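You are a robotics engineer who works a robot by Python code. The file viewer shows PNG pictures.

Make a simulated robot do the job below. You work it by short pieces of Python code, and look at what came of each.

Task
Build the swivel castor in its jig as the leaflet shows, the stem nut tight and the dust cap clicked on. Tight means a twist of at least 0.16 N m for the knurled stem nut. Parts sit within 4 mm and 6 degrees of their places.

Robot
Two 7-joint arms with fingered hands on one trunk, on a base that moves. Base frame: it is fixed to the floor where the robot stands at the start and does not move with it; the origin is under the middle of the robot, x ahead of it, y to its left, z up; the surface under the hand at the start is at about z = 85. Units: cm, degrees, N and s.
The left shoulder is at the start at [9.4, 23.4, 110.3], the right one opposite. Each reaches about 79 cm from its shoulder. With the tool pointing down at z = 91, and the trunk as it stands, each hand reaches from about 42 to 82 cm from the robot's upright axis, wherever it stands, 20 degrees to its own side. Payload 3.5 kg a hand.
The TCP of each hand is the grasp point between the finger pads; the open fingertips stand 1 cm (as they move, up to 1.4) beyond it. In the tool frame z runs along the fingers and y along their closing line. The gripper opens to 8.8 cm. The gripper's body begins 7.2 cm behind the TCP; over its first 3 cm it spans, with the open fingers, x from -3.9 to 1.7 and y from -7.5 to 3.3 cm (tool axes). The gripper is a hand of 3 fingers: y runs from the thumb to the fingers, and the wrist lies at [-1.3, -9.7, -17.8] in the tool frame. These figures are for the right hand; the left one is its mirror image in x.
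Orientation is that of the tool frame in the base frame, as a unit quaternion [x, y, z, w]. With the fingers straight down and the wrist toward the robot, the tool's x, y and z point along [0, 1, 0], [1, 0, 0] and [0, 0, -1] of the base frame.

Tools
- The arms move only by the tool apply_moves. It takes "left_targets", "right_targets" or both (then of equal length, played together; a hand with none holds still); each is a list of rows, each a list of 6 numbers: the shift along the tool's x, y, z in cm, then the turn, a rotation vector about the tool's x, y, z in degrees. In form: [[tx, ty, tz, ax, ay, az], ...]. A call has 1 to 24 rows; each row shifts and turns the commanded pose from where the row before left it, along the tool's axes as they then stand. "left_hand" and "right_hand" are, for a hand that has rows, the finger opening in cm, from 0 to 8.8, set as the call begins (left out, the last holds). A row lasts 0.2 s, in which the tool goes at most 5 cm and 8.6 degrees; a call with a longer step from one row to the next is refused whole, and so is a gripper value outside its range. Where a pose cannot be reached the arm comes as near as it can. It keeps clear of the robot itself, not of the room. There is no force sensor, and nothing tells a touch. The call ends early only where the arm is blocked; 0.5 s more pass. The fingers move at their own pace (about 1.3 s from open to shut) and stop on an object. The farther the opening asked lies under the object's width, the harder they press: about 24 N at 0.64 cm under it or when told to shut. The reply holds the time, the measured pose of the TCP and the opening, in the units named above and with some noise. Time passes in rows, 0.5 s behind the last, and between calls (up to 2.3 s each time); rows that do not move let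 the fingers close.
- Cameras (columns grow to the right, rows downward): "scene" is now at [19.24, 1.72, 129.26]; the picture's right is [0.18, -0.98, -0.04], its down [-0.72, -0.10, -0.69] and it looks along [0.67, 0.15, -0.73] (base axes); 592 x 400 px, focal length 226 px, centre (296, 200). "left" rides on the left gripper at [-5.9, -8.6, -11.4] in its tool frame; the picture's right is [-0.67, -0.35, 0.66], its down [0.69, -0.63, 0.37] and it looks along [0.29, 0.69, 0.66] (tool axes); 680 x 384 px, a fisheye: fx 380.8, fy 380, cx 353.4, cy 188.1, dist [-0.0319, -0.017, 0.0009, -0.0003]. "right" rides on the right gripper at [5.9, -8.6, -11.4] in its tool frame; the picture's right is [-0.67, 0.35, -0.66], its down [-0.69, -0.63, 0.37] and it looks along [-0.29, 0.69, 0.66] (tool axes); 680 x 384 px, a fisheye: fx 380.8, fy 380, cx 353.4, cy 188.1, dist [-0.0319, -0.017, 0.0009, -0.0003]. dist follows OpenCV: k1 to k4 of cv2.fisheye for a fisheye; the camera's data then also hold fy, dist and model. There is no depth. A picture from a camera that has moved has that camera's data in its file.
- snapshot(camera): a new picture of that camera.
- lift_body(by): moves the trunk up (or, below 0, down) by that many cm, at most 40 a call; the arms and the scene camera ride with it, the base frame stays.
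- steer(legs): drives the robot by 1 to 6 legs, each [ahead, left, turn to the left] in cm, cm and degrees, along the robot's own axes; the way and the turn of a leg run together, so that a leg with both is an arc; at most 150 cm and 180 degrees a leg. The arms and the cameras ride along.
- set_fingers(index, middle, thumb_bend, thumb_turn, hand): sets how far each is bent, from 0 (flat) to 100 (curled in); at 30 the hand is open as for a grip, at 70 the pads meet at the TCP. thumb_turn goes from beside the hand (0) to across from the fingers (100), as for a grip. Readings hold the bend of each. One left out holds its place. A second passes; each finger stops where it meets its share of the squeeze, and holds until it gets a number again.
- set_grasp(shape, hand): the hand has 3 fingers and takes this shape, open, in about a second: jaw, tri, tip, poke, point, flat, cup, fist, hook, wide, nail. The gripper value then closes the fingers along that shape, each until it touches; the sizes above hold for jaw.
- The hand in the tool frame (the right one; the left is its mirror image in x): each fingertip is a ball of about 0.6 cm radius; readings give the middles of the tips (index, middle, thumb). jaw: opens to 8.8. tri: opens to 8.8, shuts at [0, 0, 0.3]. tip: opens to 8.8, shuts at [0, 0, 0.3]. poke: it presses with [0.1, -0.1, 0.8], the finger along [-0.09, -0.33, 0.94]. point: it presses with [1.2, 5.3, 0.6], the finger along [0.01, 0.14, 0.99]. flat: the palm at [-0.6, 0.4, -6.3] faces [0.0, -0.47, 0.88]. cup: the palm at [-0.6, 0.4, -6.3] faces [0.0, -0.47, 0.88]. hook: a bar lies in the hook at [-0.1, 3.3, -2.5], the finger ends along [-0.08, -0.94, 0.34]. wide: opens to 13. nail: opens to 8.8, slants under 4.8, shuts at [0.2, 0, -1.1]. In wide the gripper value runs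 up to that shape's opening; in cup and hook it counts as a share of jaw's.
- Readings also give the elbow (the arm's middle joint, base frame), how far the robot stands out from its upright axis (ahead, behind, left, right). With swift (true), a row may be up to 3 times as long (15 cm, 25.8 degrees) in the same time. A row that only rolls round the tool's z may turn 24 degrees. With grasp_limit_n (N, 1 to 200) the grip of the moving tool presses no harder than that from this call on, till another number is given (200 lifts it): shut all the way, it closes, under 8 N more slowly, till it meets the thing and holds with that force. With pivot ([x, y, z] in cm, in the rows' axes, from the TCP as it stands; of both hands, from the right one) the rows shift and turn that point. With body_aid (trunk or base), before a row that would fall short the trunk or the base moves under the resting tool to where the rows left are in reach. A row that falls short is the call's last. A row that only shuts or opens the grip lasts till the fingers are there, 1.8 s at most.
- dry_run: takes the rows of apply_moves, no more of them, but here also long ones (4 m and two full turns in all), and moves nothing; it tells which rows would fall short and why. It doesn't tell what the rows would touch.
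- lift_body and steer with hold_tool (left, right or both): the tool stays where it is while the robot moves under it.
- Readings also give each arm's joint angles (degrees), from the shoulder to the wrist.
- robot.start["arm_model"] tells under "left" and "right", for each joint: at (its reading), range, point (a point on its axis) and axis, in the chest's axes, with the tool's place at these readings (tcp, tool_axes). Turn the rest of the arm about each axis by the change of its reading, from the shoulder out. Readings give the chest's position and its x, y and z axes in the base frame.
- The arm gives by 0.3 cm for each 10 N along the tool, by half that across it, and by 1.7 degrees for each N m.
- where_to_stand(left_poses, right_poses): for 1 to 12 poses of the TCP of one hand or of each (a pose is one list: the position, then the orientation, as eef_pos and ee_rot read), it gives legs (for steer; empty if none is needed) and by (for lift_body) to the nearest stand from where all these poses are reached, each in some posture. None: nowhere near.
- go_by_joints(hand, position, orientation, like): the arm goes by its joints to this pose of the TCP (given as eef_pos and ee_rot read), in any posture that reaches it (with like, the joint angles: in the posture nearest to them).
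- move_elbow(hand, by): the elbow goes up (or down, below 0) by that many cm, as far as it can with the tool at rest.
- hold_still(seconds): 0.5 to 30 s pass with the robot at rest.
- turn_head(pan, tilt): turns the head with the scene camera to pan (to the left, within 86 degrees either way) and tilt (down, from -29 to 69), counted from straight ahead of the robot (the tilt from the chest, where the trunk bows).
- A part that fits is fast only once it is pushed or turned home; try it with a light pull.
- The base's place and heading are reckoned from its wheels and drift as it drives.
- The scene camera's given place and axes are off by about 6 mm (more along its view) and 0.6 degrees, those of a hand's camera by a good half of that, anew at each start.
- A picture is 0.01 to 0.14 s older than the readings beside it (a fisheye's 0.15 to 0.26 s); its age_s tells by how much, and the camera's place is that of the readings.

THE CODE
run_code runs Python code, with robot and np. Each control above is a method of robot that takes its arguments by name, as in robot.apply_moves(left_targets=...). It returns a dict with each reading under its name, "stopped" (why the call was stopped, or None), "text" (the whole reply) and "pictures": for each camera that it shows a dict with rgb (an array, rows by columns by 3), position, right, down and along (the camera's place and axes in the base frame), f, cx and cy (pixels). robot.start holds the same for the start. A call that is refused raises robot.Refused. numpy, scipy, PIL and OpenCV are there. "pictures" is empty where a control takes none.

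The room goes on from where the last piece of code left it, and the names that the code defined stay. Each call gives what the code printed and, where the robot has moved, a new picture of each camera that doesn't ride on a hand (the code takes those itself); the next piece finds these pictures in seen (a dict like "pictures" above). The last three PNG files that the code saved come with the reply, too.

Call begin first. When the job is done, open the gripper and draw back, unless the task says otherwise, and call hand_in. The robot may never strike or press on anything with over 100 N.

Request:
begin()

```text
The code runs in /workdir/runs/start0.
time: 0.0
left_eef_pos: [52.66, 23.36, 114.02]
left_ee_rot: [0.707, 0.708, -0.001, 0.0]
left_gripper_width: 8.76
left_shape: jaw
left_bend: [30.0, 30.0, 30.0, 97.0]
left_fingertips: [[-0.43, 4.91, 0.16], [0.84, 5.02, 0.32], [-0.01, -4.99, 0.06]]
left_joint angles: [91.5, 70.8, -33.7, 107.0, 122.7, -128.8, 97.7]
left_elbow: [30.15, 44.75, 115.88]
right_eef_pos: [54.49, -19.1, 115.31]
right_ee_rot: [0.708, 0.707, 0.0, -0.001]
right_gripper_width: 8.74
right_shape: jaw
right_bend: [30.0, 30.0, 30.0, 97.0]
right_fingertips: [[0.49, 4.93, 0.25], [-0.9, 4.95, 0.27], [-0.01, -5.04, 0.09]]
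right_joint angles: [100.6, 64.9, -42.8, 101.1, 120.7, -127.1, 99.3]
right_elbow: [32.53, -41.63, 117.94]
trunk travel left (down, up): [-17.5, 28.0]
robot x, y, heading: [-0.11, 0.0, 0.2]
stands out: [60.9, 23.0, 52.3, 49.0]
chest position: [3.57, 0.01, 109.52]
chest axes: [[0.978, 0.0, -0.2087], [0.0, 1.0, -0.0002], [0.2087, 0.0002, 0.978]]
head pan, tilt: [10.5, 34.8]
at 0 s; pictures: scene
```

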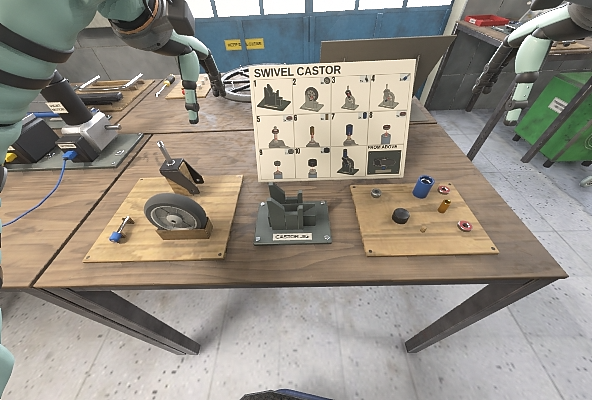

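```python
from PIL import Image
import cv2, json
print(robot.start.keys())
print(robot.start['text'] if 'text' in robot.start else '')
print(robot.start['arm_model'])
def save(p,name,scale=1,crop=None):
    a=p['rgb'] if isinstance(p,dict) else p
    im=Image.fromarray(a)
    if crop: im=im.crop(crop)
    if scale!=1: im=im.resize((int(im.width*scale),int(im.height*scale)),Image.LANCZOS)
    im.save(name)
s=robot.snapshot(camera='scene')
print(s.keys())
p=s['pictures']['scene']
print({k:v for k,v in p.items() if k!='rgb'})
save(p,'a.png',6,(240,50,430,195))
l=robot.snapshot(camera='left')['pictures']['left']
r=robot.snapshot(camera='right')['pictures']['right']
print({k:v for k,v in l.items() if k!='rgb'})
save(l,'l.png',1.5);save(r,'r.png',1.5)
```

```text
dict_keys(['stopped', 'text', 'time', 'left_eef_pos', 'left_ee_rot', 'left_gripper_width', 'left_shape', 'left_bend', 'left_fingertips', 'left_joint angles', 'left_elbow', 'right_eef_pos', 'right_ee_rot', 'right_gripper_width', 'right_shape', 'right_bend', 'right_fingertips', 'right_joint angles', 'right_elbow', 'trunk travel left (down, up)', 'robot x, y, heading', 'stands out', 'chest position', 'chest axes', 'head pan, tilt', 'pictures', 'arm_model'])
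time: 0.0
left_eef_pos: [52.66, 23.36, 114.02]
left_ee_rot: [0.707, 0.708, -0.001, 0.0]
left_gripper_width: 8.76
left_shape: jaw
left_bend: [30.0, 30.0, 30.0, 97.0]
left_fingertips: [[-0.43, 4.91, 0.16], [0.84, 5.02, 0.32], [-0.01, -4.99, 0.06]]
left_joint angles: [91.5, 70.8, -33.7, 107.0, 122.7, -128.8, 97.7]
left_elbow: [30.15, 44.75, 115.88]
right_eef_pos: [54.49, -19.1, 115.31]
right_ee_rot: [0.708, 0.707, 0.0, -0.001]
right_gripper_width: 8.74
right_shape: jaw
right_bend: [30.0, 30.0, 30.0, 97.0]
right_fingertips: [[0.49, 4.93, 0.25], [-0.9, 4.95, 0.27], [-0.01, -5.04, 0.09]]
right_joint angles: [100.6, 64.9, -42.8, 101.1, 120.7, -127.1, 99.3]
right_elbow: [32.53, -41.63, 117.94]
trunk travel left (down, up): [-17.5, 28.0]
robot x, y, heading: [-0.11, 0.0, 0.2]
stands out: [60.9, 23.0, 52.3, 49.0]
chest position: [3.57, 0.01, 109.52]
chest axes: [[0.978, 0.0, -0.2087], [0.0, 1.0, -0.0002], [0.2087, 0.0002, 0.978]]
head pan, tilt: [10.5, 34.8]
{'left': {'at': [91.46, 70.75, -33.72, 106.96, 122.72, -128.83, 97.68], 'range': [[-66.0, 170.0], [-23.0, 147.0], [-147.0, 147.0], [2.0, 144.0], [-164.0, 164.0], [-164.0, 164.0], [-172.0, 172.0]], 'point': [[3.55, 17.28, 0.06], [5.53, 23.42, 2.02], [10.89, 30.32, 4.32], [24.6, 44.8, 11.74], [28.71, 39.46, 18.57], [33.2, 24.63, 30.31], [37.37, 24.63, 26.72]], 'axis': [[0.0012, -0.9553, -0.2957], [-0.0293, -0.2956, 0.9549], [-0.5927, -0.7641, -0.2547], [0.6857, -0.3128, -0.6572], [-0.2312, 0.7626, -0.6042], [-0.9394, 0.1153, -0.3228], [-0.757, -0.0003, 0.6534]], 'slides': [False, False, False, False, False, False, False], 'tcp': [46.43, 23.37, 14.98], 'tool_axes': [[-0.0004, 1.0, -0.0001], [0.9774, 0.0004, 0.2114], [0.2114, 0.0, -0.9774]]}, 'right': {'at': [100.56, 64.86, -42.79, 101.15, 120.68, -127.07, 99.34], 'range': [[-66.0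, 170.0], [-23.0, 147.0], [-147.0, 147.0], [2.0, 144.0], [-164.0, 164.0], [-164.0, 164.0], [-172.0, 172.0]], 'point': [[3.55, -17.32, 0.05], [5.5, -23.36, 2.31], [11.47, -29.41, 5.37], [26.43, -41.58, 14.37], [30.53, -35.83, 20.86], [34.85, -20.4, 31.86], [39.01, -20.4, 28.27]], 'axis': [[-0.0011, -0.9554, 0.2953], [0.1869, -0.2903, -0.9385], [0.6607, -0.6698, 0.3388], [-0.6604, -0.3043, 0.6865], [0.2222, 0.7941, 0.5657], [0.9371, 0.1397, 0.3199], [0.7569, -0.0003, -0.6536]], 'slides': [False, False, False, False, False, False, False], 'tcp': [48.08, -19.13, 16.53], 'tool_axes': [[0.0007, 1.0, 0.0003], [0.9775, -0.0007, 0.2111], [0.2111, 0.0002, -0.9775]]}}
dict_keys(['stopped', 'text', 'taken', 'pictures'])
{'position': array([ 19.24,   1.72, 129.26]), 'right': array([ 0.1788, -0.9832, -0.038 ]), 'down': array([-0.7197, -0.1044, -0.6864]), 'along': array([ 0.6708,  0.1501, -0.7263]), 'f': 225.6, 'cx': 296.0, 'cy': 200.0, 'age_s': 0.106}
{'position': array([ 44.09,  17.53, 125.46]), 'right': array([-0.3494, -0.6698, -0.6552]), 'down': array([-0.6304,  0.6853, -0.3644]), 'along': array([ 0.6932,  0.2857, -0.6617]), 'f': 380.8, 'cx': 353.4, 'cy': 188.1, 'fy': 380.0, 'dist': array([-0.0319, -0.017 ,  0.0009, -0.0003]), 'model': 'fisheye', 'age_s': 0.179}
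at 0 s; pictures: a.png, l.png, r.png
```

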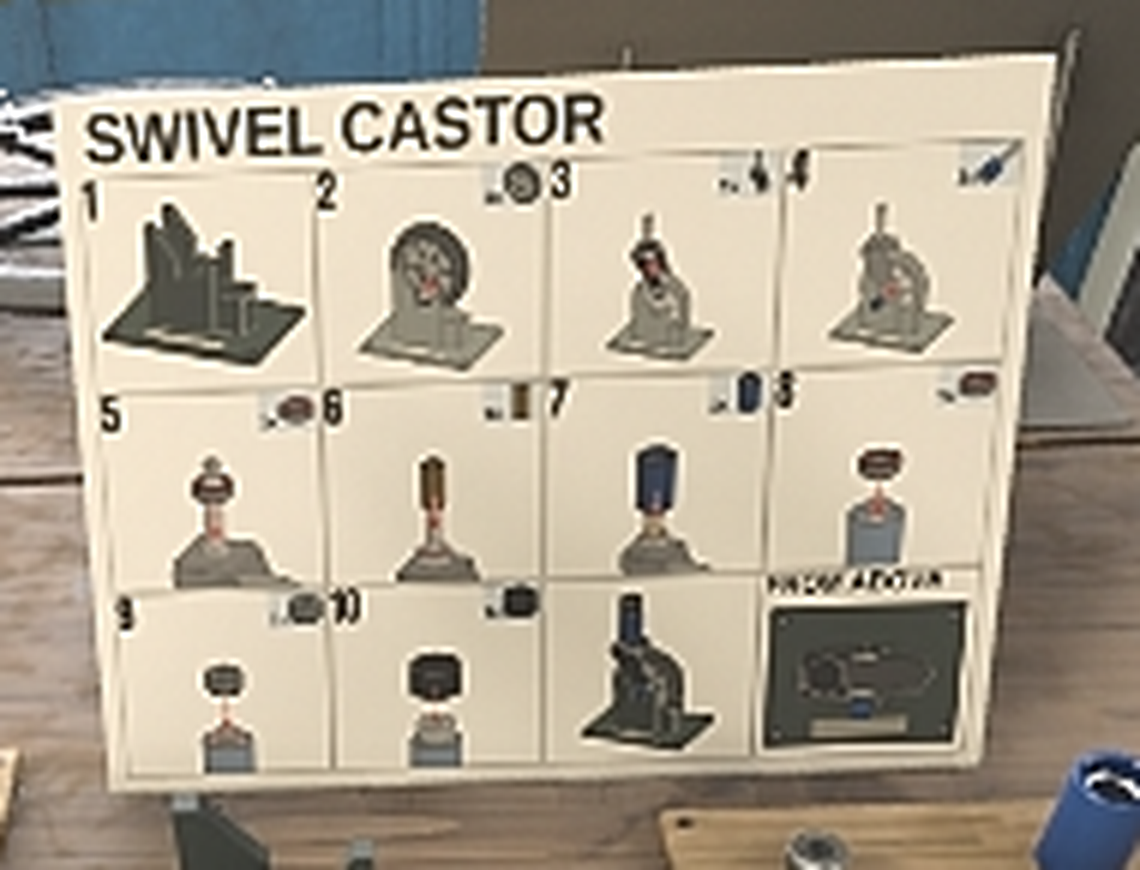

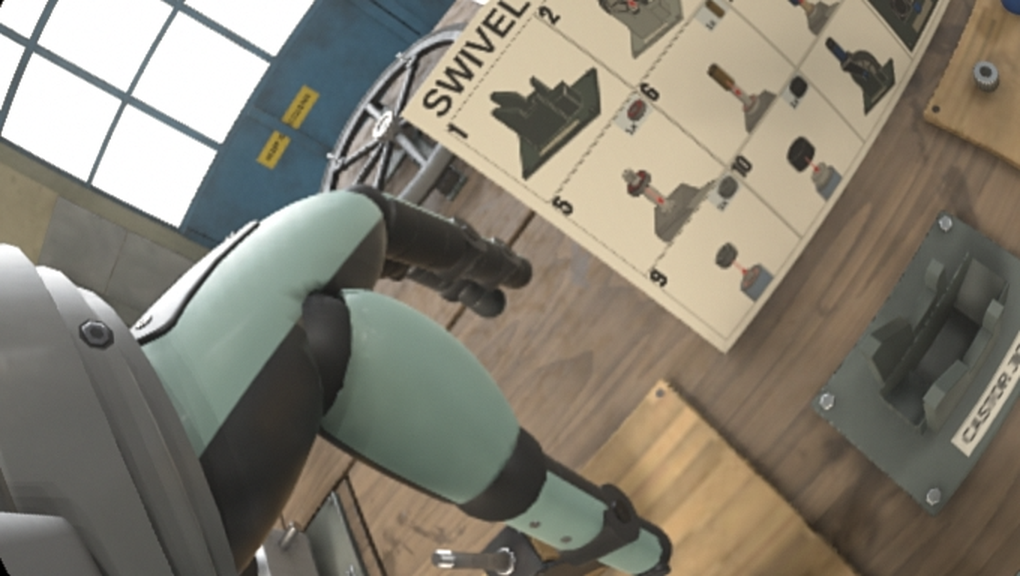

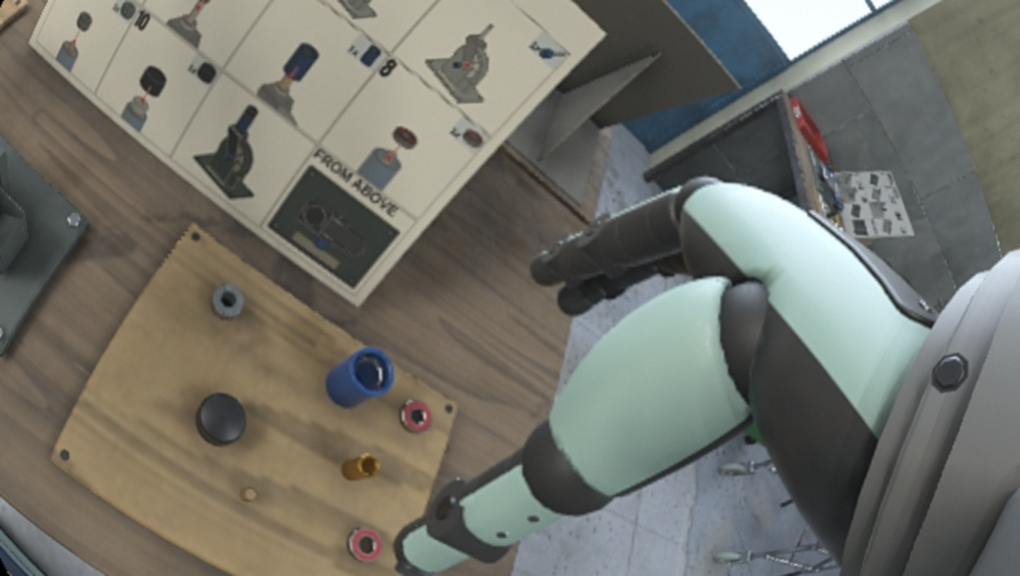

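```python
from scipy.spatial.transform import Rotation as Rot
np.set_printoptions(precision=2,suppress=True,linewidth=160)
def ray(p,u,v):
    if p.get('model')=='fisheye':
        x=(u-p['cx'])/p['f']; y=(v-p['cy'])/p['fy']
        td=np.hypot(x,y); th=td; k=p['dist']
        for _ in range(20):
            th=td/(1+k[0]*th**2+k[1]*th**4+k[2]*th**6+k[3]*th**8)
        s=np.sin(th)/max(td,1e-9)
        d=np.array([x*s,y*s,np.cos(th)])
    else:
        d=np.array([(u-p['cx'])/p['f'],(v-p['cy'])/p['f'],1.])
    w=d[0]*np.array(p['right'])+d[1]*np.array(p['down'])+d[2]*np.array(p['along'])
    return w/np.linalg.norm(w)
def onz(p,u,v,z):
    d=ray(p,u,v); o=np.array(p['position']); return o+d*(z-o[2])/d[2]
def proj(p,X):
    X=np.atleast_2d(np.array(X,float))-np.array(p['position'])
    x=X@np.array(p['right']);y=X@np.array(p['down']);z=X@np.array(p['along'])
    if p.get('model')=='fisheye':
        r=np.hypot(x,y); th=np.arctan2(r,z); k=p['dist']
        td=th*(1+k[0]*th**2+k[1]*th**4+k[2]*th**6+k[3]*th**8)
        return np.squeeze(np.stack([p['cx']+p['f']*td*x/np.maximum(r,1e-9),p['cy']+p['fy']*td*y/np.maximum(r,1e-9)],1))
    return np.squeeze(np.stack([p['cx']+p['f']*x/z,p['cy']+p['f']*y/z],1))
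def tri(obs):
    A=np.zeros((3,3));b=np.zeros(3)
    for p,u,v in obs:
        d=ray(p,u,v);M=np.eye(3)-np.outer(d,d);A+=M;b+=M@np.array(p['position'])
    X=np.linalg.solve(A,b)
    return X,[np.round(proj(p,X)-[u,v],1) for p,u,v in obs]
def snap(c): return robot.snapshot(camera=c)['pictures'][c]
S0=p;L0=l;R0=r
for n,(u,v) in dict(jigFL=(255,244),jigFR=(332,243),jigBR=(327,202),wheel=(185,238),fork=(190,192),pin=(120,235),nut=(376,195),house=(421,194),b1=(443,190),b2=(464,227),spacer=(442,210),cap=(400,218),leafL=(258,182),leafR=(403,177),tabFL=(33,286),tabFR=(568,276)).items():
    print(n,onz(p,u,v,85.5))
save(p,'a.png',5,(70,130,340,275))
save(p,'b.png',6,(335,165,515,265))
```

```text
jigFL [44.78 17.54 85.5 ]
jigFR [47.74  0.37 85.5 ]
jigBR [60.12  2.55 85.5 ]
wheel [43.78 34.48 85.5 ]
fork [58.41 41.11 85.5 ]
pin [42.11 50.81 85.5 ]
nut [ 64.55 -10.13  85.5 ]
house [ 66.6 -21.8  85.5]
b1 [ 68.99 -27.79  85.5 ]
b2 [ 56.78 -29.37  85.5 ]
spacer [ 61.5  -25.77  85.5 ]
cap [ 57.37 -15.35  85.5 ]
leafL [65.17 23.04 85.5 ]
leafR [ 73.03 -18.11  85.5 ]
tabFL [27.96 59.99 85.5 ]
tabFR [ 47.32 -44.97  85.5 ]
at 0 s; pictures: a.png, b.png
```

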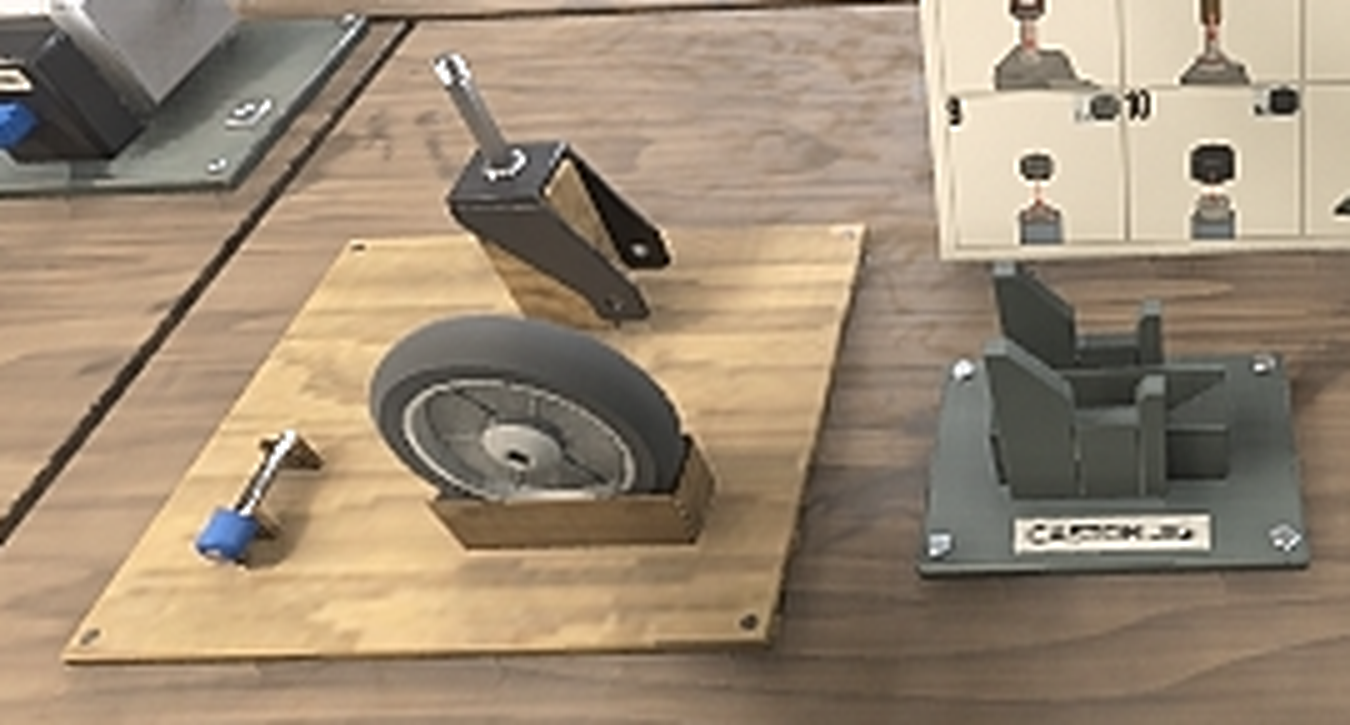

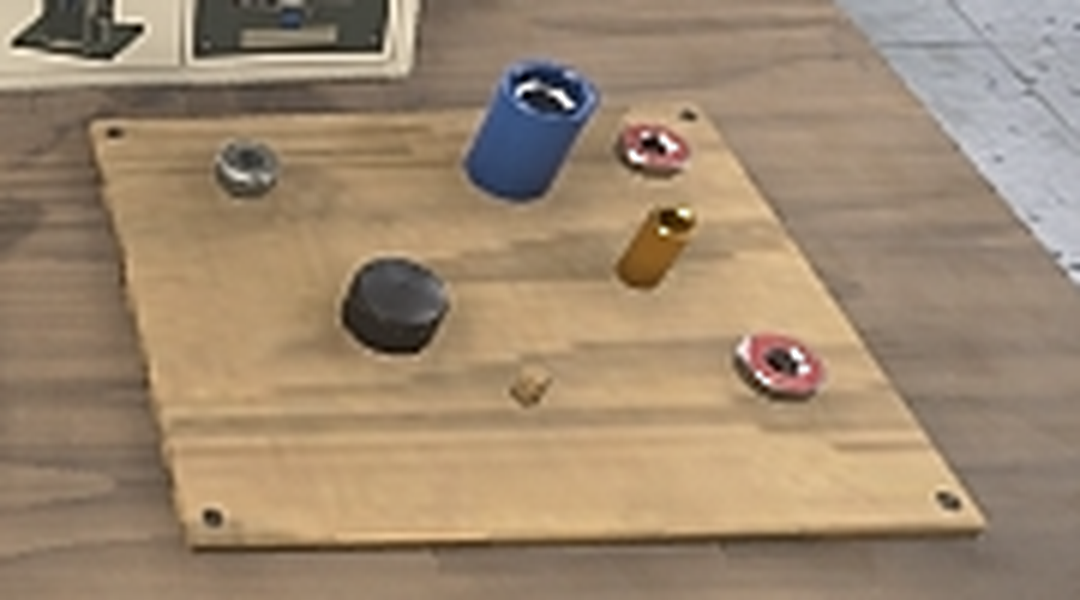

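```python
import time
ST={k:v for k,v in robot.start.items()}
def upd(r):
    for k,v in r.items():
        if k not in('pictures',): ST[k]=v
    if r.get('stopped'): print('STOPPED:',r['stopped'])
    return r
def pose(h): return np.array(ST[h+'_eef_pos'],float),Rot.from_quat(ST[h+'_ee_rot'])
CMD={h:pose(h) for h in('left','right')}
def rows_to(P0,R0,P1,R1,step=4.0,astep=7.5,n=None):
    rv=(R0.inv()*R1).as_rotvec()
    if n is None: n=int(max(1,np.ceil(np.linalg.norm(P1-P0)/step),np.ceil(np.degrees(np.linalg.norm(rv))/astep)))
    rows=[];R=R0
    for i in range(n):
        t=R.inv().apply((P1-P0)/n)
        rows.append([float(x) for x in list(t)+list(np.degrees(rv/n))])
        R=R*Rot.from_rotvec(rv/n)
    return rows
def Rdown(yaw=0,pitch=0,roll=0):
    # yaw about base z; pitch>0 tips fingers forward (away from robot)
    B=Rot.from_matrix(np.array([[0,1,0],[1,0,0],[0,0,-1]]).T)
    return Rot.from_euler('z',yaw,degrees=True)*Rot.from_euler('y',-pitch,degrees=True)*Rot.from_euler('x',roll,degrees=True)*B
def err(h):
    P,R=pose(h);Pc,Rc=CMD[h]
    return P-Pc,np.degrees((R*Rc.inv()).as_rotvec())
def goto(h,P=None,R=None,step=4.0,astep=7.5,grip=None,pad=0,quiet=False,**kw):
    P0,R0=CMD[h]
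    P=P0 if P is None else np.array(P,float); R=R0 if R is None else R
    rows=rows_to(P0,R0,P,R,step,astep)+[[0]*6]*pad
    r=None
    for i in range(0,len(rows),24):
        a={h+'_targets':rows[i:i+24]}; a.update(kw)
        if grip is not None: a[h+'_hand']=grip
        r=upd(robot.apply_moves(**a))
        if r['stopped']:
            print(r['text']); CMD[h]=pose(h); return r
    CMD[h]=(P,R)
    if not quiet:
        e=err(h); print(h,'at',pose(h)[0],'err',e[0],e[1],'w',ST[h+'_gripper_width'])
    return r
def dry(h,P,R):
    P0,R0=CMD[h]
    rows=rows_to(P0,R0,np.array(P,float),R,n=12)
    return robot.dry_run(**{h+'_targets':rows})['text']
def view(p,target,fov=40,size=900,up=(0,0,1),h=None):
    o=np.array(p['position']);a=np.array(target,float)-o;a/=np.linalg.norm(a)
    rr=np.cross(a,up);rr/=np.linalg.norm(rr);dn=np.cross(a,rr)
    H=h or size
    f=size/2/np.tan(np.radians(fov/2))
    u,v=np.meshgrid(np.arange(size),np.arange(H))
    D=a+((u-size/2)/f)[...,None]*rr+((v-H/2)/f)[...,None]*dn
    uv=proj(p,o+D.reshape(-1,3)).reshape(H,size,2).astype(np.float32)
    img=cv2.remap(p['rgb'],uv[...,0],uv[...,1],cv2.INTER_CUBIC)
    return dict(rgb=img,position=o,right=rr,down=dn,along=a,f=f,cx=size/2,cy=H/2)
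print(dry('right',[56,0,116],Rdown(25,10)))
```

```text
every row is in reach
right fingertips at the last pose, as now bent (base frame): [[60.1, 2.5, 116.7], [60.8, 1.3, 116.7], [51.4, -2.1, 115.1]]
at 0 s; pictures: scene
```

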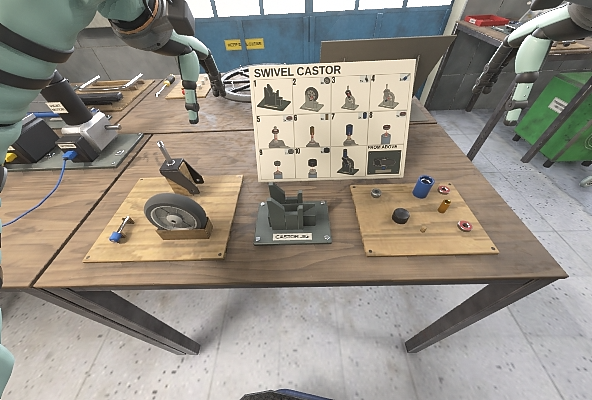

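```python
print(tri([(S0,249,66),(L0,400/1.5,120/1.5)]))
print(tri([(S0,415.5,59),(R0,607/1.5,35/1.5)]))
print(tri([(S0,258,182),(L0,727/1.5,352/1.5),(R0,30/1.5,42/1.5)]))
print(tri([(S0,403,177.5),(R0,360/1.5,306/1.5)]))
print('tray screw',tri([(S0,335+113/6,165+132/6),(R0,196/1.5,237/1.5),(L0,936/1.5,109/1.5)]))
print('tray screw',tri([(S0,335+212/6,165+518/6),(R0,65/1.5,455/1.5)]))
print('jig screw',tri([(S0,70+1263/5,130+365/5),(R0,74/1.5,220/1.5),(L0,945/1.5,223/1.5)]))
print('jig screw',tri([(S0,70+963/5,130+370/5),(L0,827/1.5,402/1.5)]))
print('jig screw',tri([(S0,70+938/5,130+545/5),(L0,934/1.5,496/1.5)]))
```

```text
(array([ 81.24,  26.46, 110.69]), [array([-1.1,  1.8]), array([-1.2, -4.5])])
(array([ 86.44, -15.31, 111.5 ]), [array([0.3, 1. ]), array([ 0.7, -1.9])])
(array([64.8 , 22.95, 85.51]), [array([-0.1,  0.9]), array([-0.3, -2. ]), array([-0.3, -0.9])])
(array([ 71.82, -17.9 ,  86.2 ]), [array([0.6, 0.4]), array([-0.4, -1.4])])
tray screw (array([65.78, -4.18, 86.06]), [array([-0.2,  1.2]), array([ 0.3, -2.3]), array([ 0.4, -1.7])])
tray screw (array([46.13, -7.8 , 86.63]), [array([0.5, 0.4]), array([-0.4, -1.2])])
jig screw (array([58.72,  3.7 , 86.16]), [array([-0.4,  0.7]), array([ 0.5, -1.6]), array([ 0.7, -1.2])])
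jig screw (array([55.77, 19.08, 86.63]), [array([-1.3,  0.5]), array([ 1. , -3.2])])
jig screw (array([45.27, 17.13, 86.73]), [array([-1.1,  0.4]), array([ 1. , -2.6])])
at 0 s; pictures: none, as the robot has not moved
```

```python
goto('right',[60,-2,112],Rdown(20,10))
r1=snap('right')
save(r1,'r.png',1.5)
v=view(r1,[76,4,98],fov=80,size=1400,h=1000); save(v,'a.png')
```

```text
right at [ 59.97  -2.2  112.05] err [-0.03 -0.2   0.05] [-0.06  0.19 -0.06] w 8.73
at 2 s; pictures: scene, r.png, a.png
```

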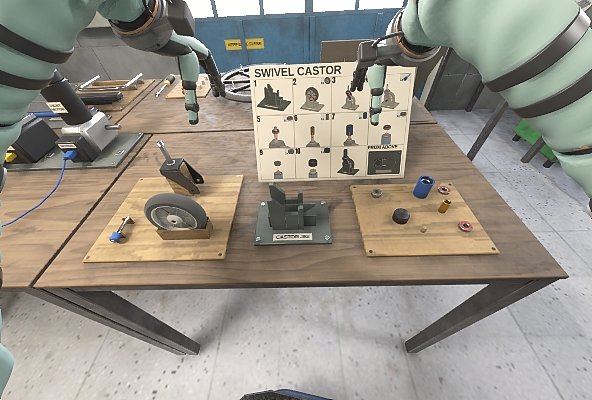

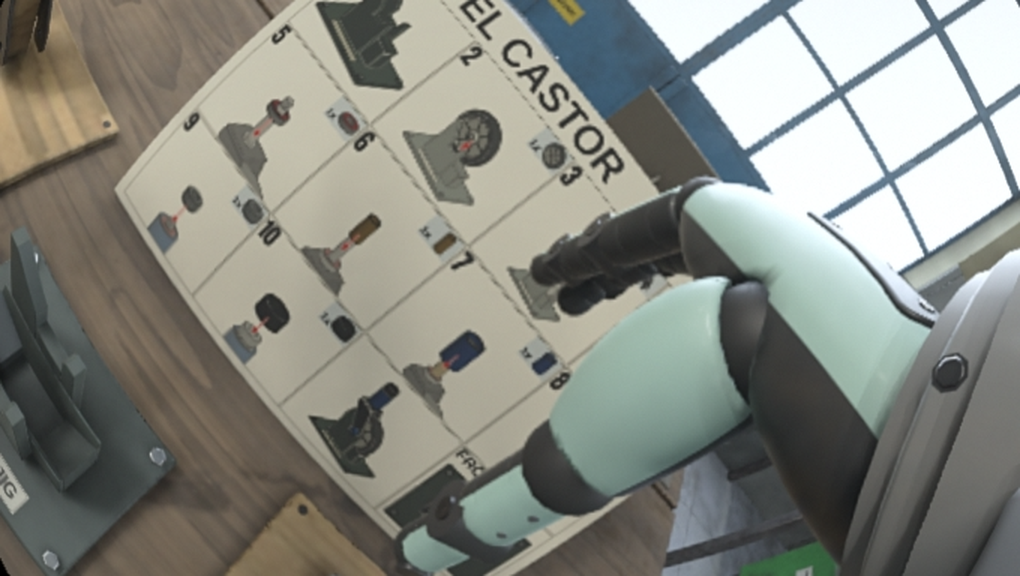

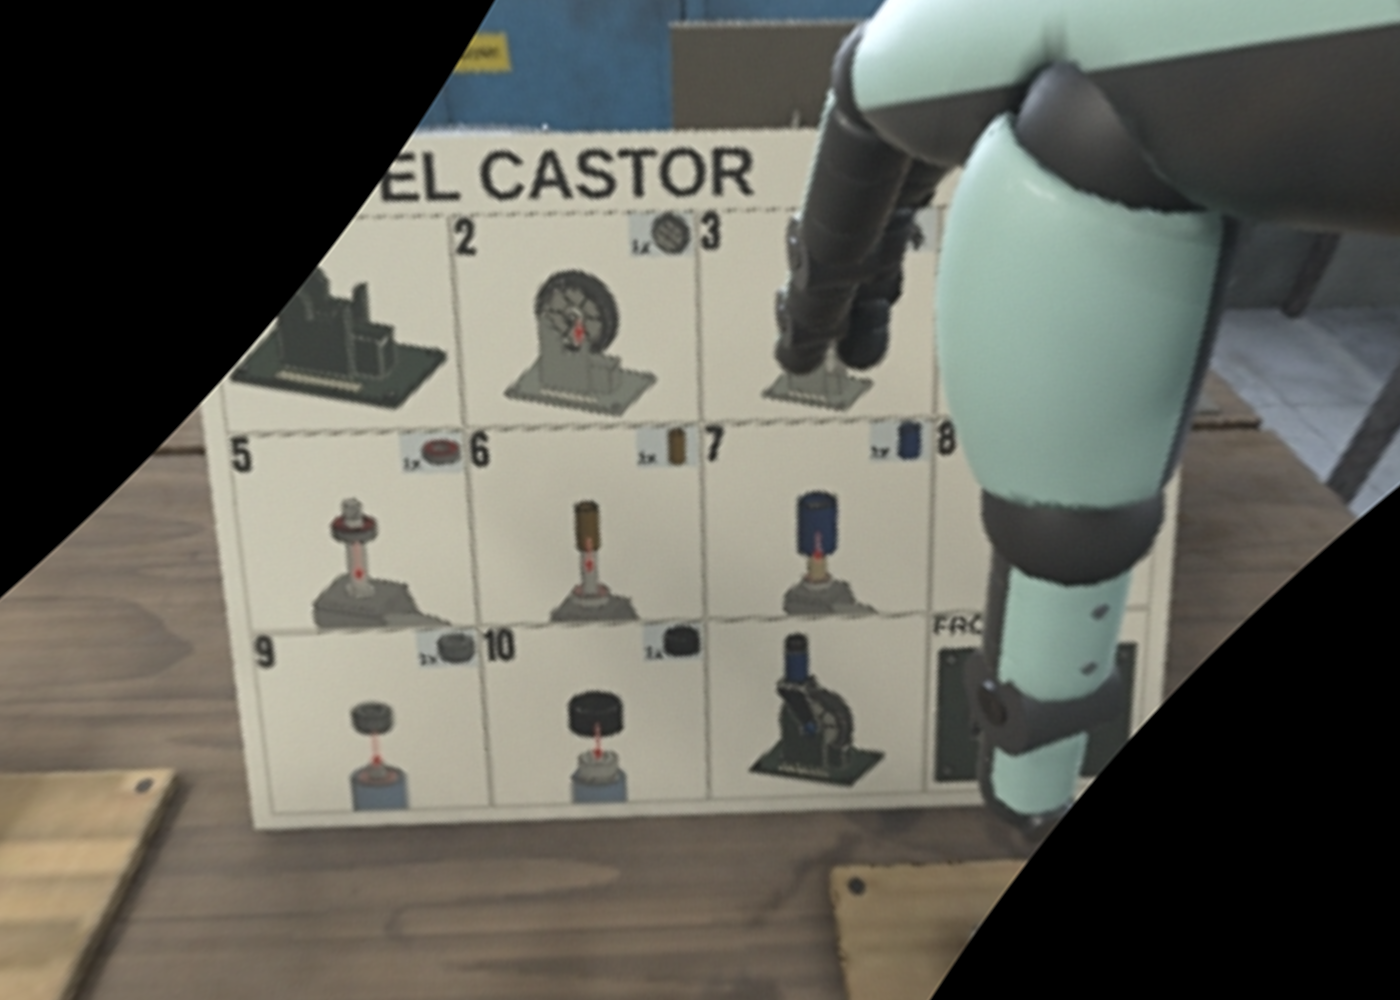

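```python
print(dry('right',[72,-16,110],Rdown(30,15)))
goto('right',[72,-16,110],Rdown(30,15))
r2=snap('right')
v=view(r2,[81,-4,104],fov=60,size=1400,h=900); save(v,'a.png')
goto('right',[66,-17,100],Rdown(30,10))
r3=snap('right')
v=view(r3,[74,-5,93],fov=70,size=1400,h=900); save(v,'b.png')
```

```text
every row is in reach
right fingertips at the last pose, as now bent (base frame): [[75.8, -13.2, 111.2], [76.6, -14.3, 111.1], [67.8, -18.4, 108.7]]
right at [ 72.08 -16.14 110.17] err [ 0.08 -0.14  0.17] [-0.34 -0.14 -0.21] w 8.73
right at [ 66.1  -17.12 100.  ] err [ 0.1  -0.12  0.  ] [-0.05 -0.43  0.1 ] w 8.73
at 5 s; pictures: scene, a.png, b.png
```

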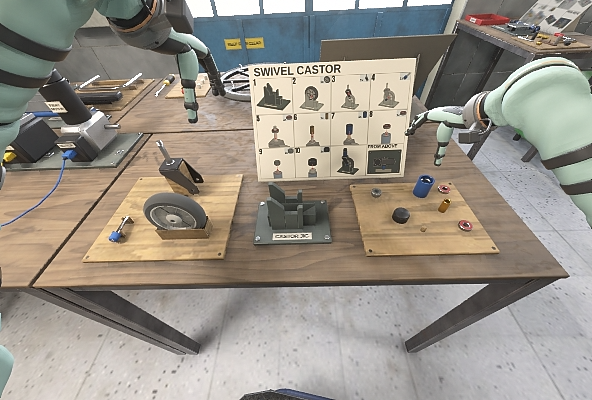

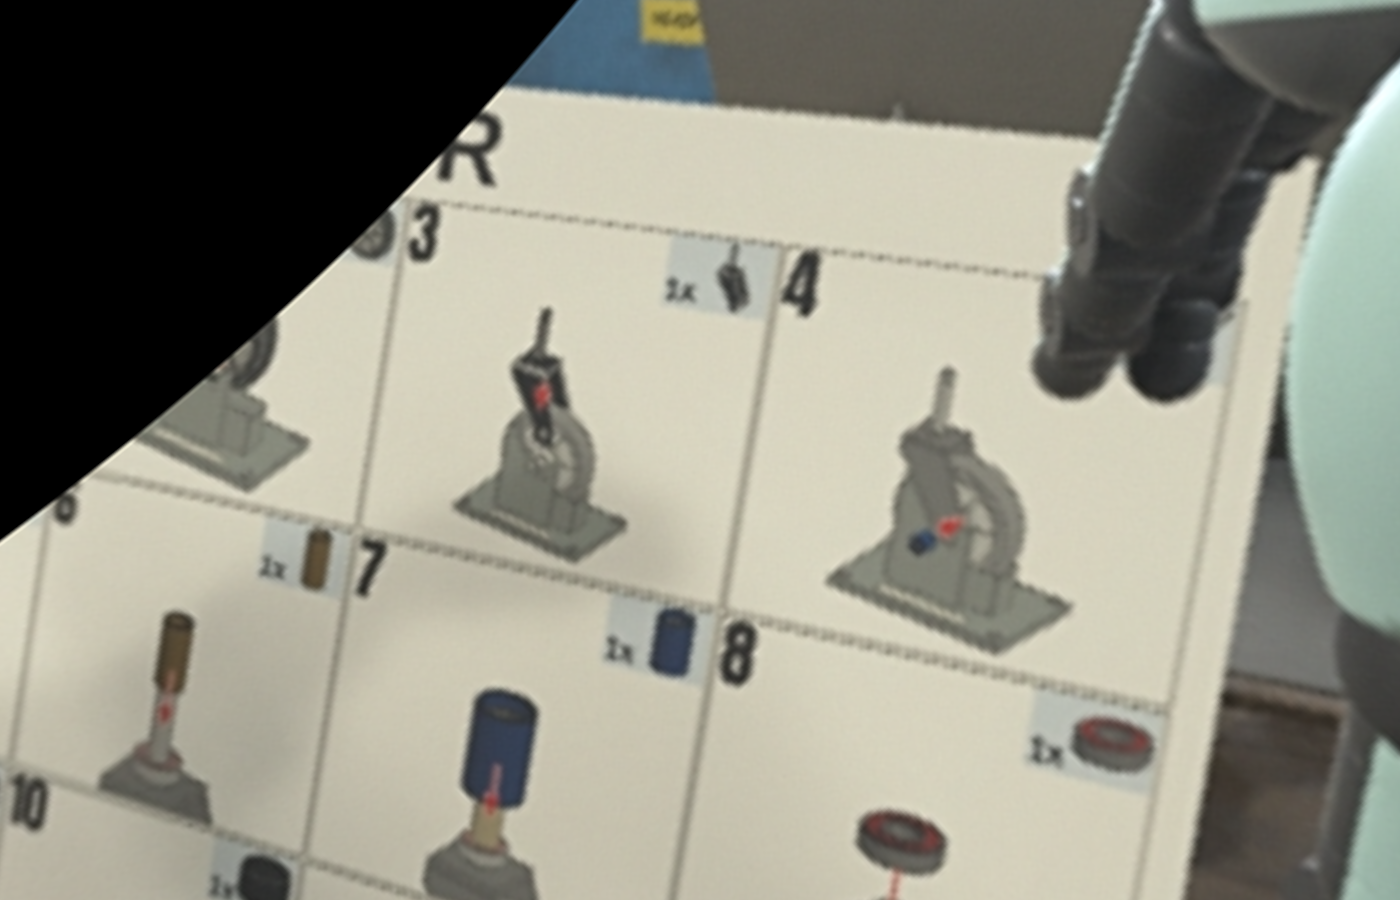

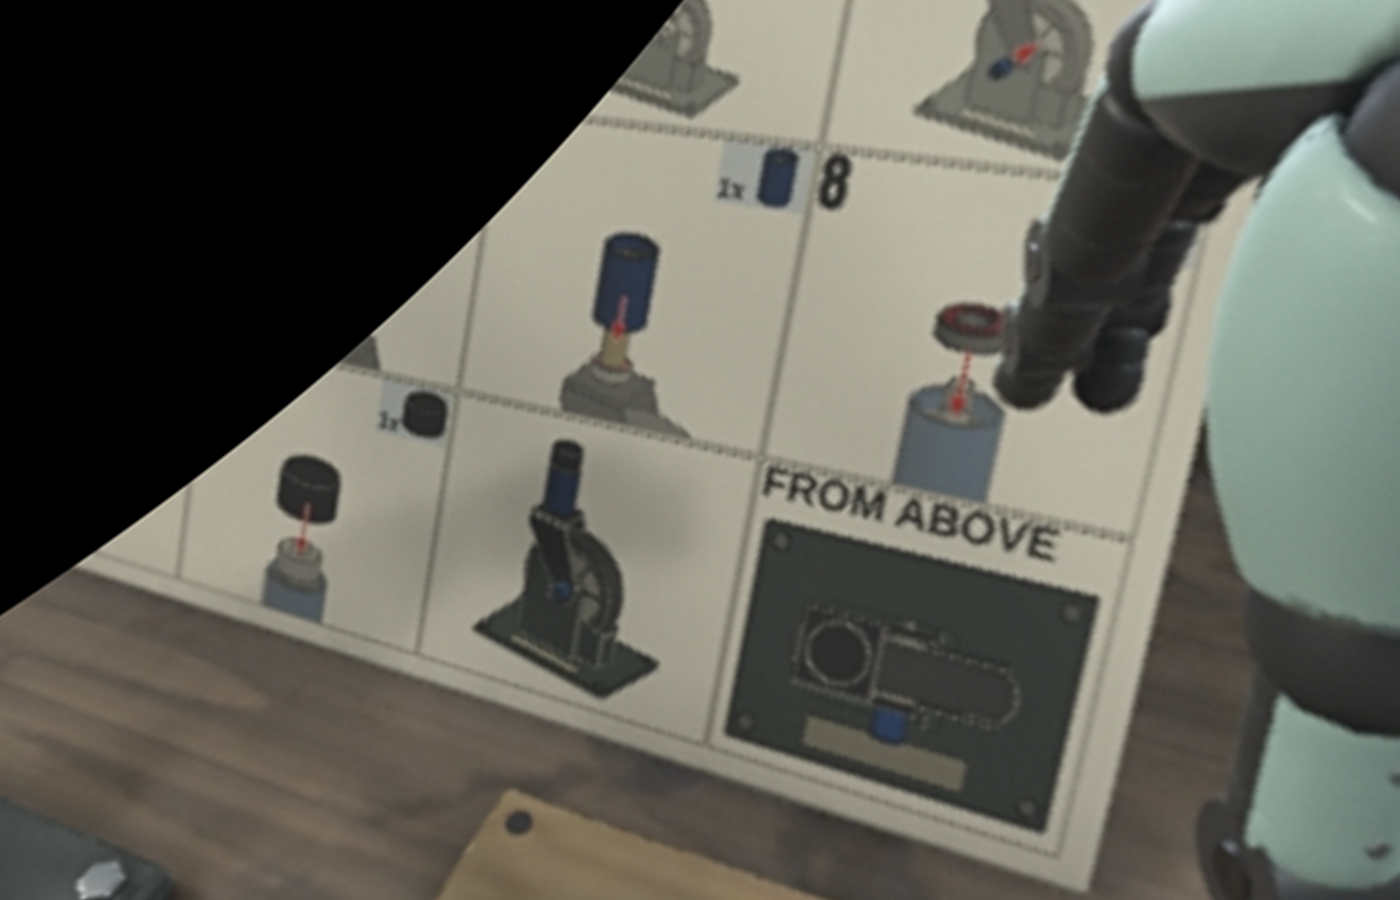

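```python
DB=[]
def shot(c,tag=''):
    p=snap(c); p['cam']=c; p['tag']=tag
    if c!='scene':
        p['tcp']=pose(c); p['cmd']=CMD[c]
    DB.append(p); p['i']=len(DB)-1
    return p
goto('right',[58,-10,108],Rdown(30,0))
for i in range(4):
    upd(robot.hold_still(seconds=0.5)); q=snap('right')
    print(ST['right_eef_pos'],ST['right_ee_rot'],q['position'],np.round(q['along']*100,2),ST['chest position'],ST['robot x, y, heading'])
P,R=pose('right')
print(R.inv().apply(q['position']-P), R.inv().apply([q['right'],q['down'],q['along']])*100)
q=snap('left');P,R=pose('left')
print(R.inv().apply(q['position']-P), R.inv().apply([q['right'],q['down'],q['along']])*100)
a=shot('right'); save(a,'r.png',1.5)
```

```text
right at [ 57.81  -9.99 108.18] err [-0.19  0.01  0.18] [-0.19 -0.55 -0.26] w 8.73
[57.95, -10.21, 108.09] [0.501, 0.865, -0.003, 0.0] [ 47.62  -9.22 119.28] [ 74.22   9.42 -66.36] [3.68, 0.05, 109.32] [-0.11, 0.0, 0.2]
[57.98, -10.23, 108.07] [0.502, 0.865, -0.003, 0.0] [ 47.65  -9.25 119.26] [ 74.23   9.42 -66.35] [3.69, 0.04, 109.32] [-0.11, 0.0, 0.2]
[57.98, -10.24, 108.07] [0.502, 0.865, -0.003, 0.0] [ 47.65  -9.25 119.26] [ 74.24   9.41 -66.34] [3.69, 0.03, 109.32] [-0.11, 0.0, 0.2]
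[57.98, -10.24, 108.07] [0.502, 0.865, -0.003, 0.001] [ 47.65  -9.25 119.26] [ 74.24   9.41 -66.34] [3.69, 0.03, 109.32] [-0.11, 0.0, 0.2]
[  5.93  -8.52 -11.18] [[-67.04  35.01 -65.43]
 [-68.58 -62.91  36.6 ]
 [-28.35  69.41  66.19]]
[ -5.85  -8.52 -11.32] [[-66.86 -35.    65.6 ]
 [ 68.66 -62.93  36.4 ]
 [ 28.55  69.38  66.11]]
at 8 s; pictures: scene, r.png
```

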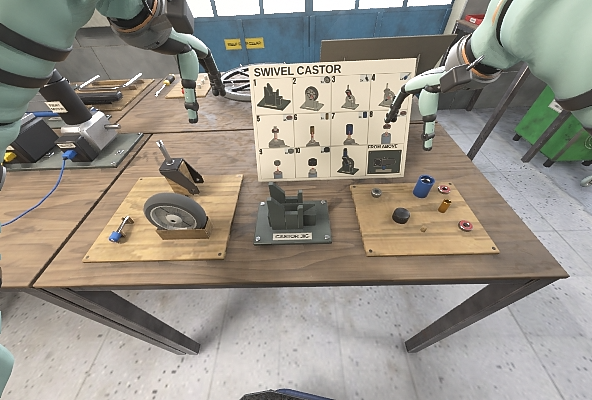

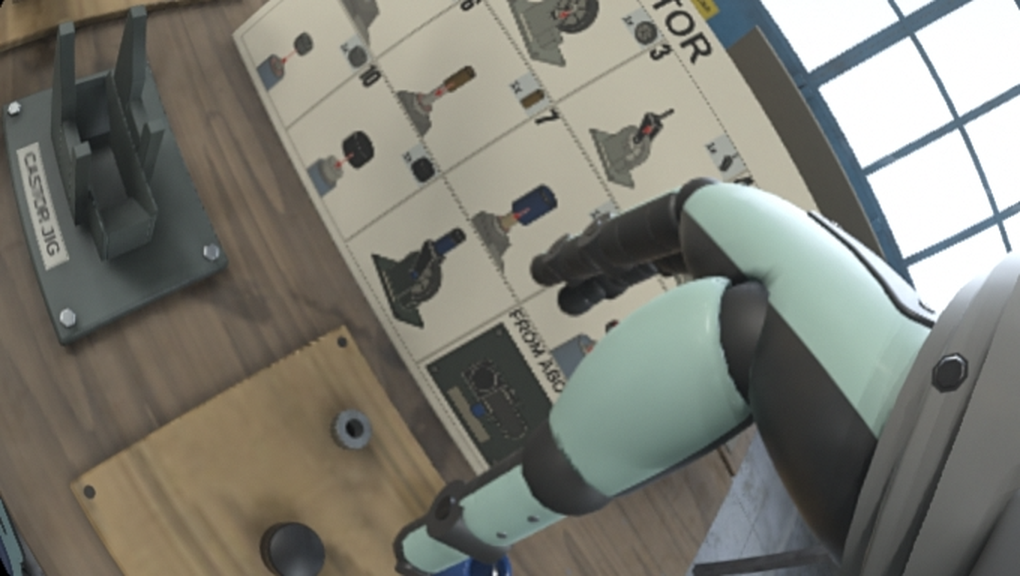

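```python
CAMT={}
for h in('left','right'):
    q=snap(h);P,R=pose(h)
    CAMT[h]=dict(q); CAMT[h].update(position=R.inv().apply(q['position']-P),right=R.inv().apply(q['right']),down=R.inv().apply(q['down']),along=R.inv().apply(q['along']))
def lookP(h,R,target,dist,uv=None):
    uv=uv or ((230,170) if h=='right' else (470,170))
    c=CAMT[h]; X=c['position']+dist*ray(c,*uv)
    return np.array(target,float)-R.apply(X)
def settle(t=0.6): return upd(robot.hold_still(seconds=t))
J=np.array([52,10.5,90])
plan=[]
for (y,pt,ro,d) in [(30,-10,0,26),(60,-10,0,25),(90,-10,0,25),(60,-30,0,24),(30,-35,10,24),(10,-10,10,25),(20,10,0,28),(-10,0,0,28)]:
    R=Rdown(y,pt,ro);P=lookP('right',R,J,d); plan.append((P,R))
    print(y,pt,ro,P,dry('right',P,R)[:200].split('\n')[0])
```

```text
30 -10 0 [ 50.73   3.58 101.05] every row is in reach
60 -10 0 [ 54.59   4.22 100.14] every row is in reach
90 -10 0 [ 57.38   6.36 100.14] every row is in reach
60 -30 0 [56.51  7.51 99.95] every row is in reach
30 -35 10 [55.33  4.58 99.07] every row is in reach
10 -10 10 [48.94  2.94 99.09] every row is in reach
20 10 0 [ 44.91   2.26 100.23] every row is in reach
-10 0 0 [ 43.63   6.58 101.73] every row is in reach
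at 8 s; pictures: scene
```

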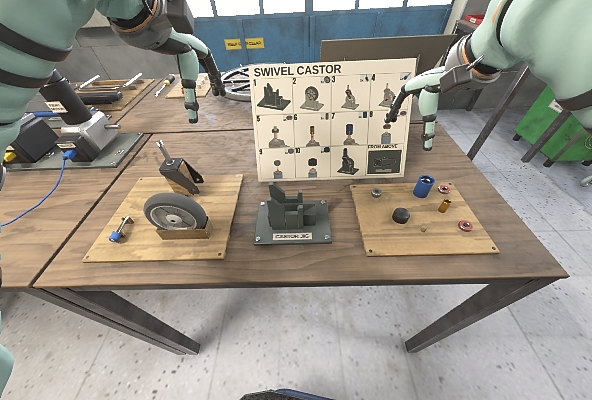

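```python
print(tri([(S0,70+1003/5,130+268/5),(a,139/1.5,10/1.5)]))
print(tri([(S0,70+996/5,130+347/5),(a,67/1.5,28/1.5)]))
goto('left',[50,38,114],Rdown(10))
def mosaic(ims,name,cols=2,scale=1):
    ims=[i['rgb'] if isinstance(i,dict) else i for i in ims]
    h=max(i.shape[0] for i in ims);w=max(i.shape[1] for i in ims)
    rows=(len(ims)+cols-1)//cols
    M=np.zeros((rows*h,cols*w,3),np.uint8)
    for k,i in enumerate(ims): M[k//cols*h:k//cols*h+i.shape[0],k%cols*w:k%cols*w+i.shape[1]]=i
    save(M,name,scale)
rs=[]
for P,R in plan:
    goto('right',P+[0,0,1.5],R); settle(); rs.append(shot('right','jig'))
mosaic(rs,'a.png')
```

```text
(array([53.63, 14.8 , 96.23]), [array([0.3, 0.6]), array([ 0.8, -1.4])])
(array([49.08, 13.92, 96.18]), [array([0.2, 0.4]), array([ 0.5, -1. ])])
left at [ 49.76  37.95 114.14] err [-0.24 -0.05  0.14] [ 0.31  0.19 -0.27] w 8.76
right at [ 50.24   3.72 102.72] err [-0.49  0.14  0.17] [-0.04 -0.18  0.04] w 8.73
right at [ 54.48   4.38 101.68] err [-0.11  0.16  0.04] [0.16 0.03 0.22] w 8.73
right at [ 57.37   6.38 101.64] err [-0.01  0.02 -0.  ] [-0.1   0.01  0.11] w 8.73
right at [ 56.36   7.42 101.66] err [-0.15 -0.09  0.21] [-0.26 -0.13  0.18] w 8.73
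right at [ 55.3    4.53 100.66] err [-0.03 -0.05  0.09] [-0.43  0.2   0.15] w 8.73
right at [ 48.77   2.89 100.54] err [-0.17 -0.05 -0.05] [ 0.11  0.01 -0.06] w 8.73
right at [ 44.66   2.21 102.  ] err [-0.25 -0.05  0.27] [-0.03 -0.38 -0.23] w 8.73
right at [ 43.61   6.47 103.21] err [-0.02 -0.11 -0.02] [-0.18 -0.15  0.02] w 8.73
at 28 s; pictures: scene, a.png
```

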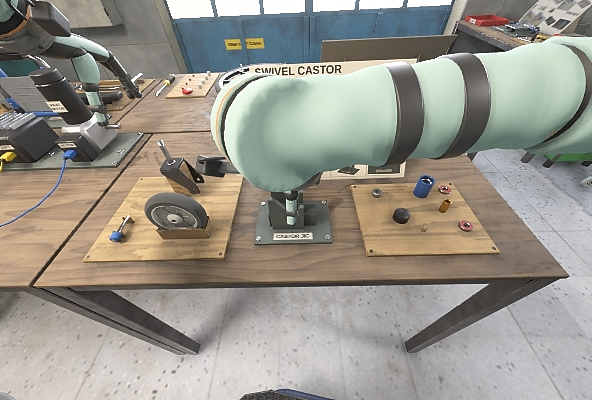

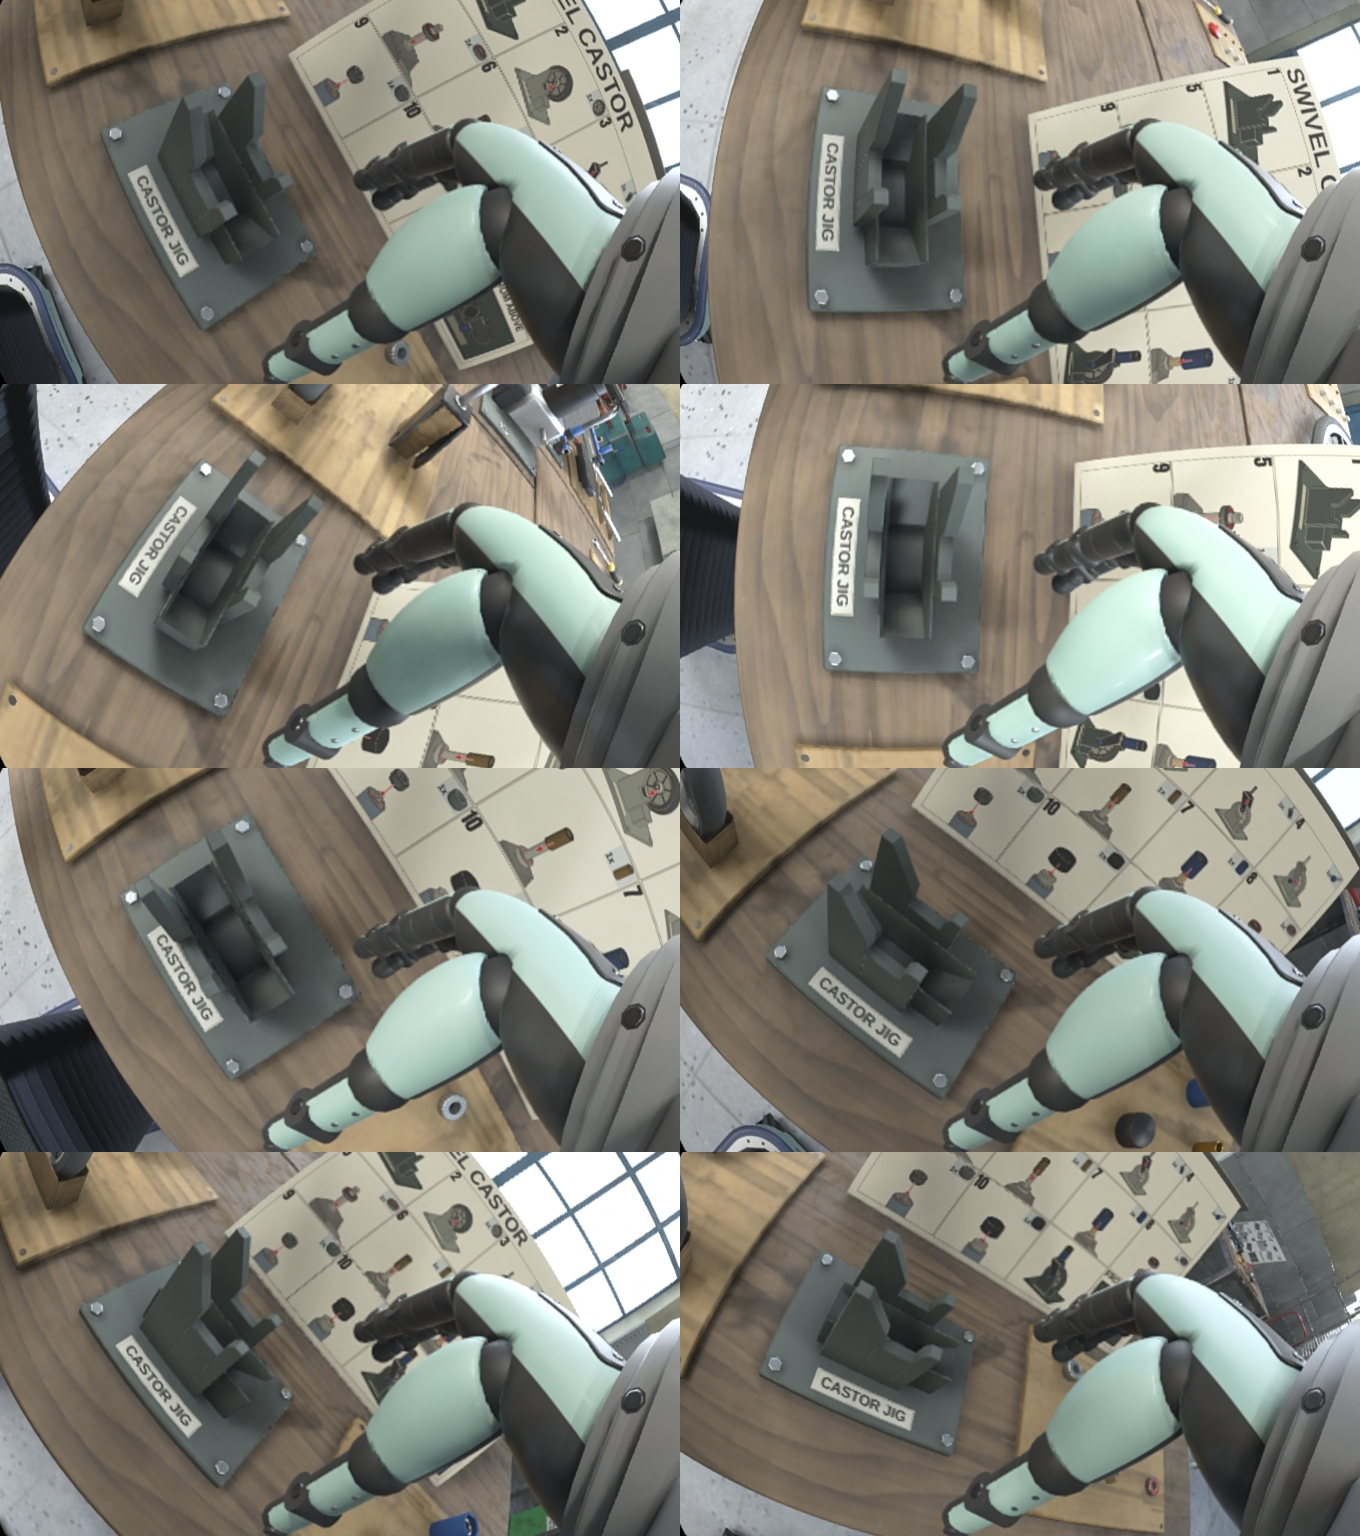

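```python
goto('right',[50,0,110],Rdown(10)); goto('right',[52,-22,112],Rdown(10))
print(tri([(S0,70+452/5,130+68/5),(L0,443/1.5,557/1.5)]))
plan=[]
for (y,pt,ro,d) in [(-10,-10,0,28),(-40,-10,0,27),(-70,-10,0,27),(-40,-30,0,27),(-10,-35,-10,27),(10,-10,-10,28),(0,10,0,30),(30,0,0,30)]:
    R=Rdown(y,pt,ro);P=lookP('left',R,J,d); plan.append((P,R))
    print(y,pt,ro,P,dry('left',P,R)[:200].split('\n')[0])
```

```text
right at [ 50.03  -0.18 110.07] err [ 0.03 -0.18  0.07] [ 0.01 -0.16 -0.18] w 8.73
right at [ 51.61 -22.12 112.12] err [-0.39 -0.12  0.12] [ 0.09 -0.07 -0.02] w 8.73
(array([ 57.01,  40.97, 102.3 ]), [array([-1.2, -0.3]), array([ 2. , -1.6])])
-10 -10 0 [ 47.18  16.23 102.57] every row is in reach
-40 -10 0 [ 51.05  17.62 101.67] every row is in reach
-70 -10 0 [ 54.74  17.15 101.67] every row is in reach
-40 -30 0 [ 54.35  14.85 102.78] every row is in reach
-10 -35 -10 [ 52.7   17.08 102.  ] every row is in reach
10 -10 -10 [ 45.01  16.08 101.57] every row is in reach
0 10 0 [ 40.87  15.23 101.24] left hand would fall short: row 10, 11, 12 (row 10: joint 4 at its end (1 is at the shoulder); short by 0.9 cm and 0.0 degrees; another posture of the arm reaches the last pose; with body_aid the robo
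30 0 0 [ 41.83  10.09 103.  ] every row is in reach
at 30 s; pictures: scene
```

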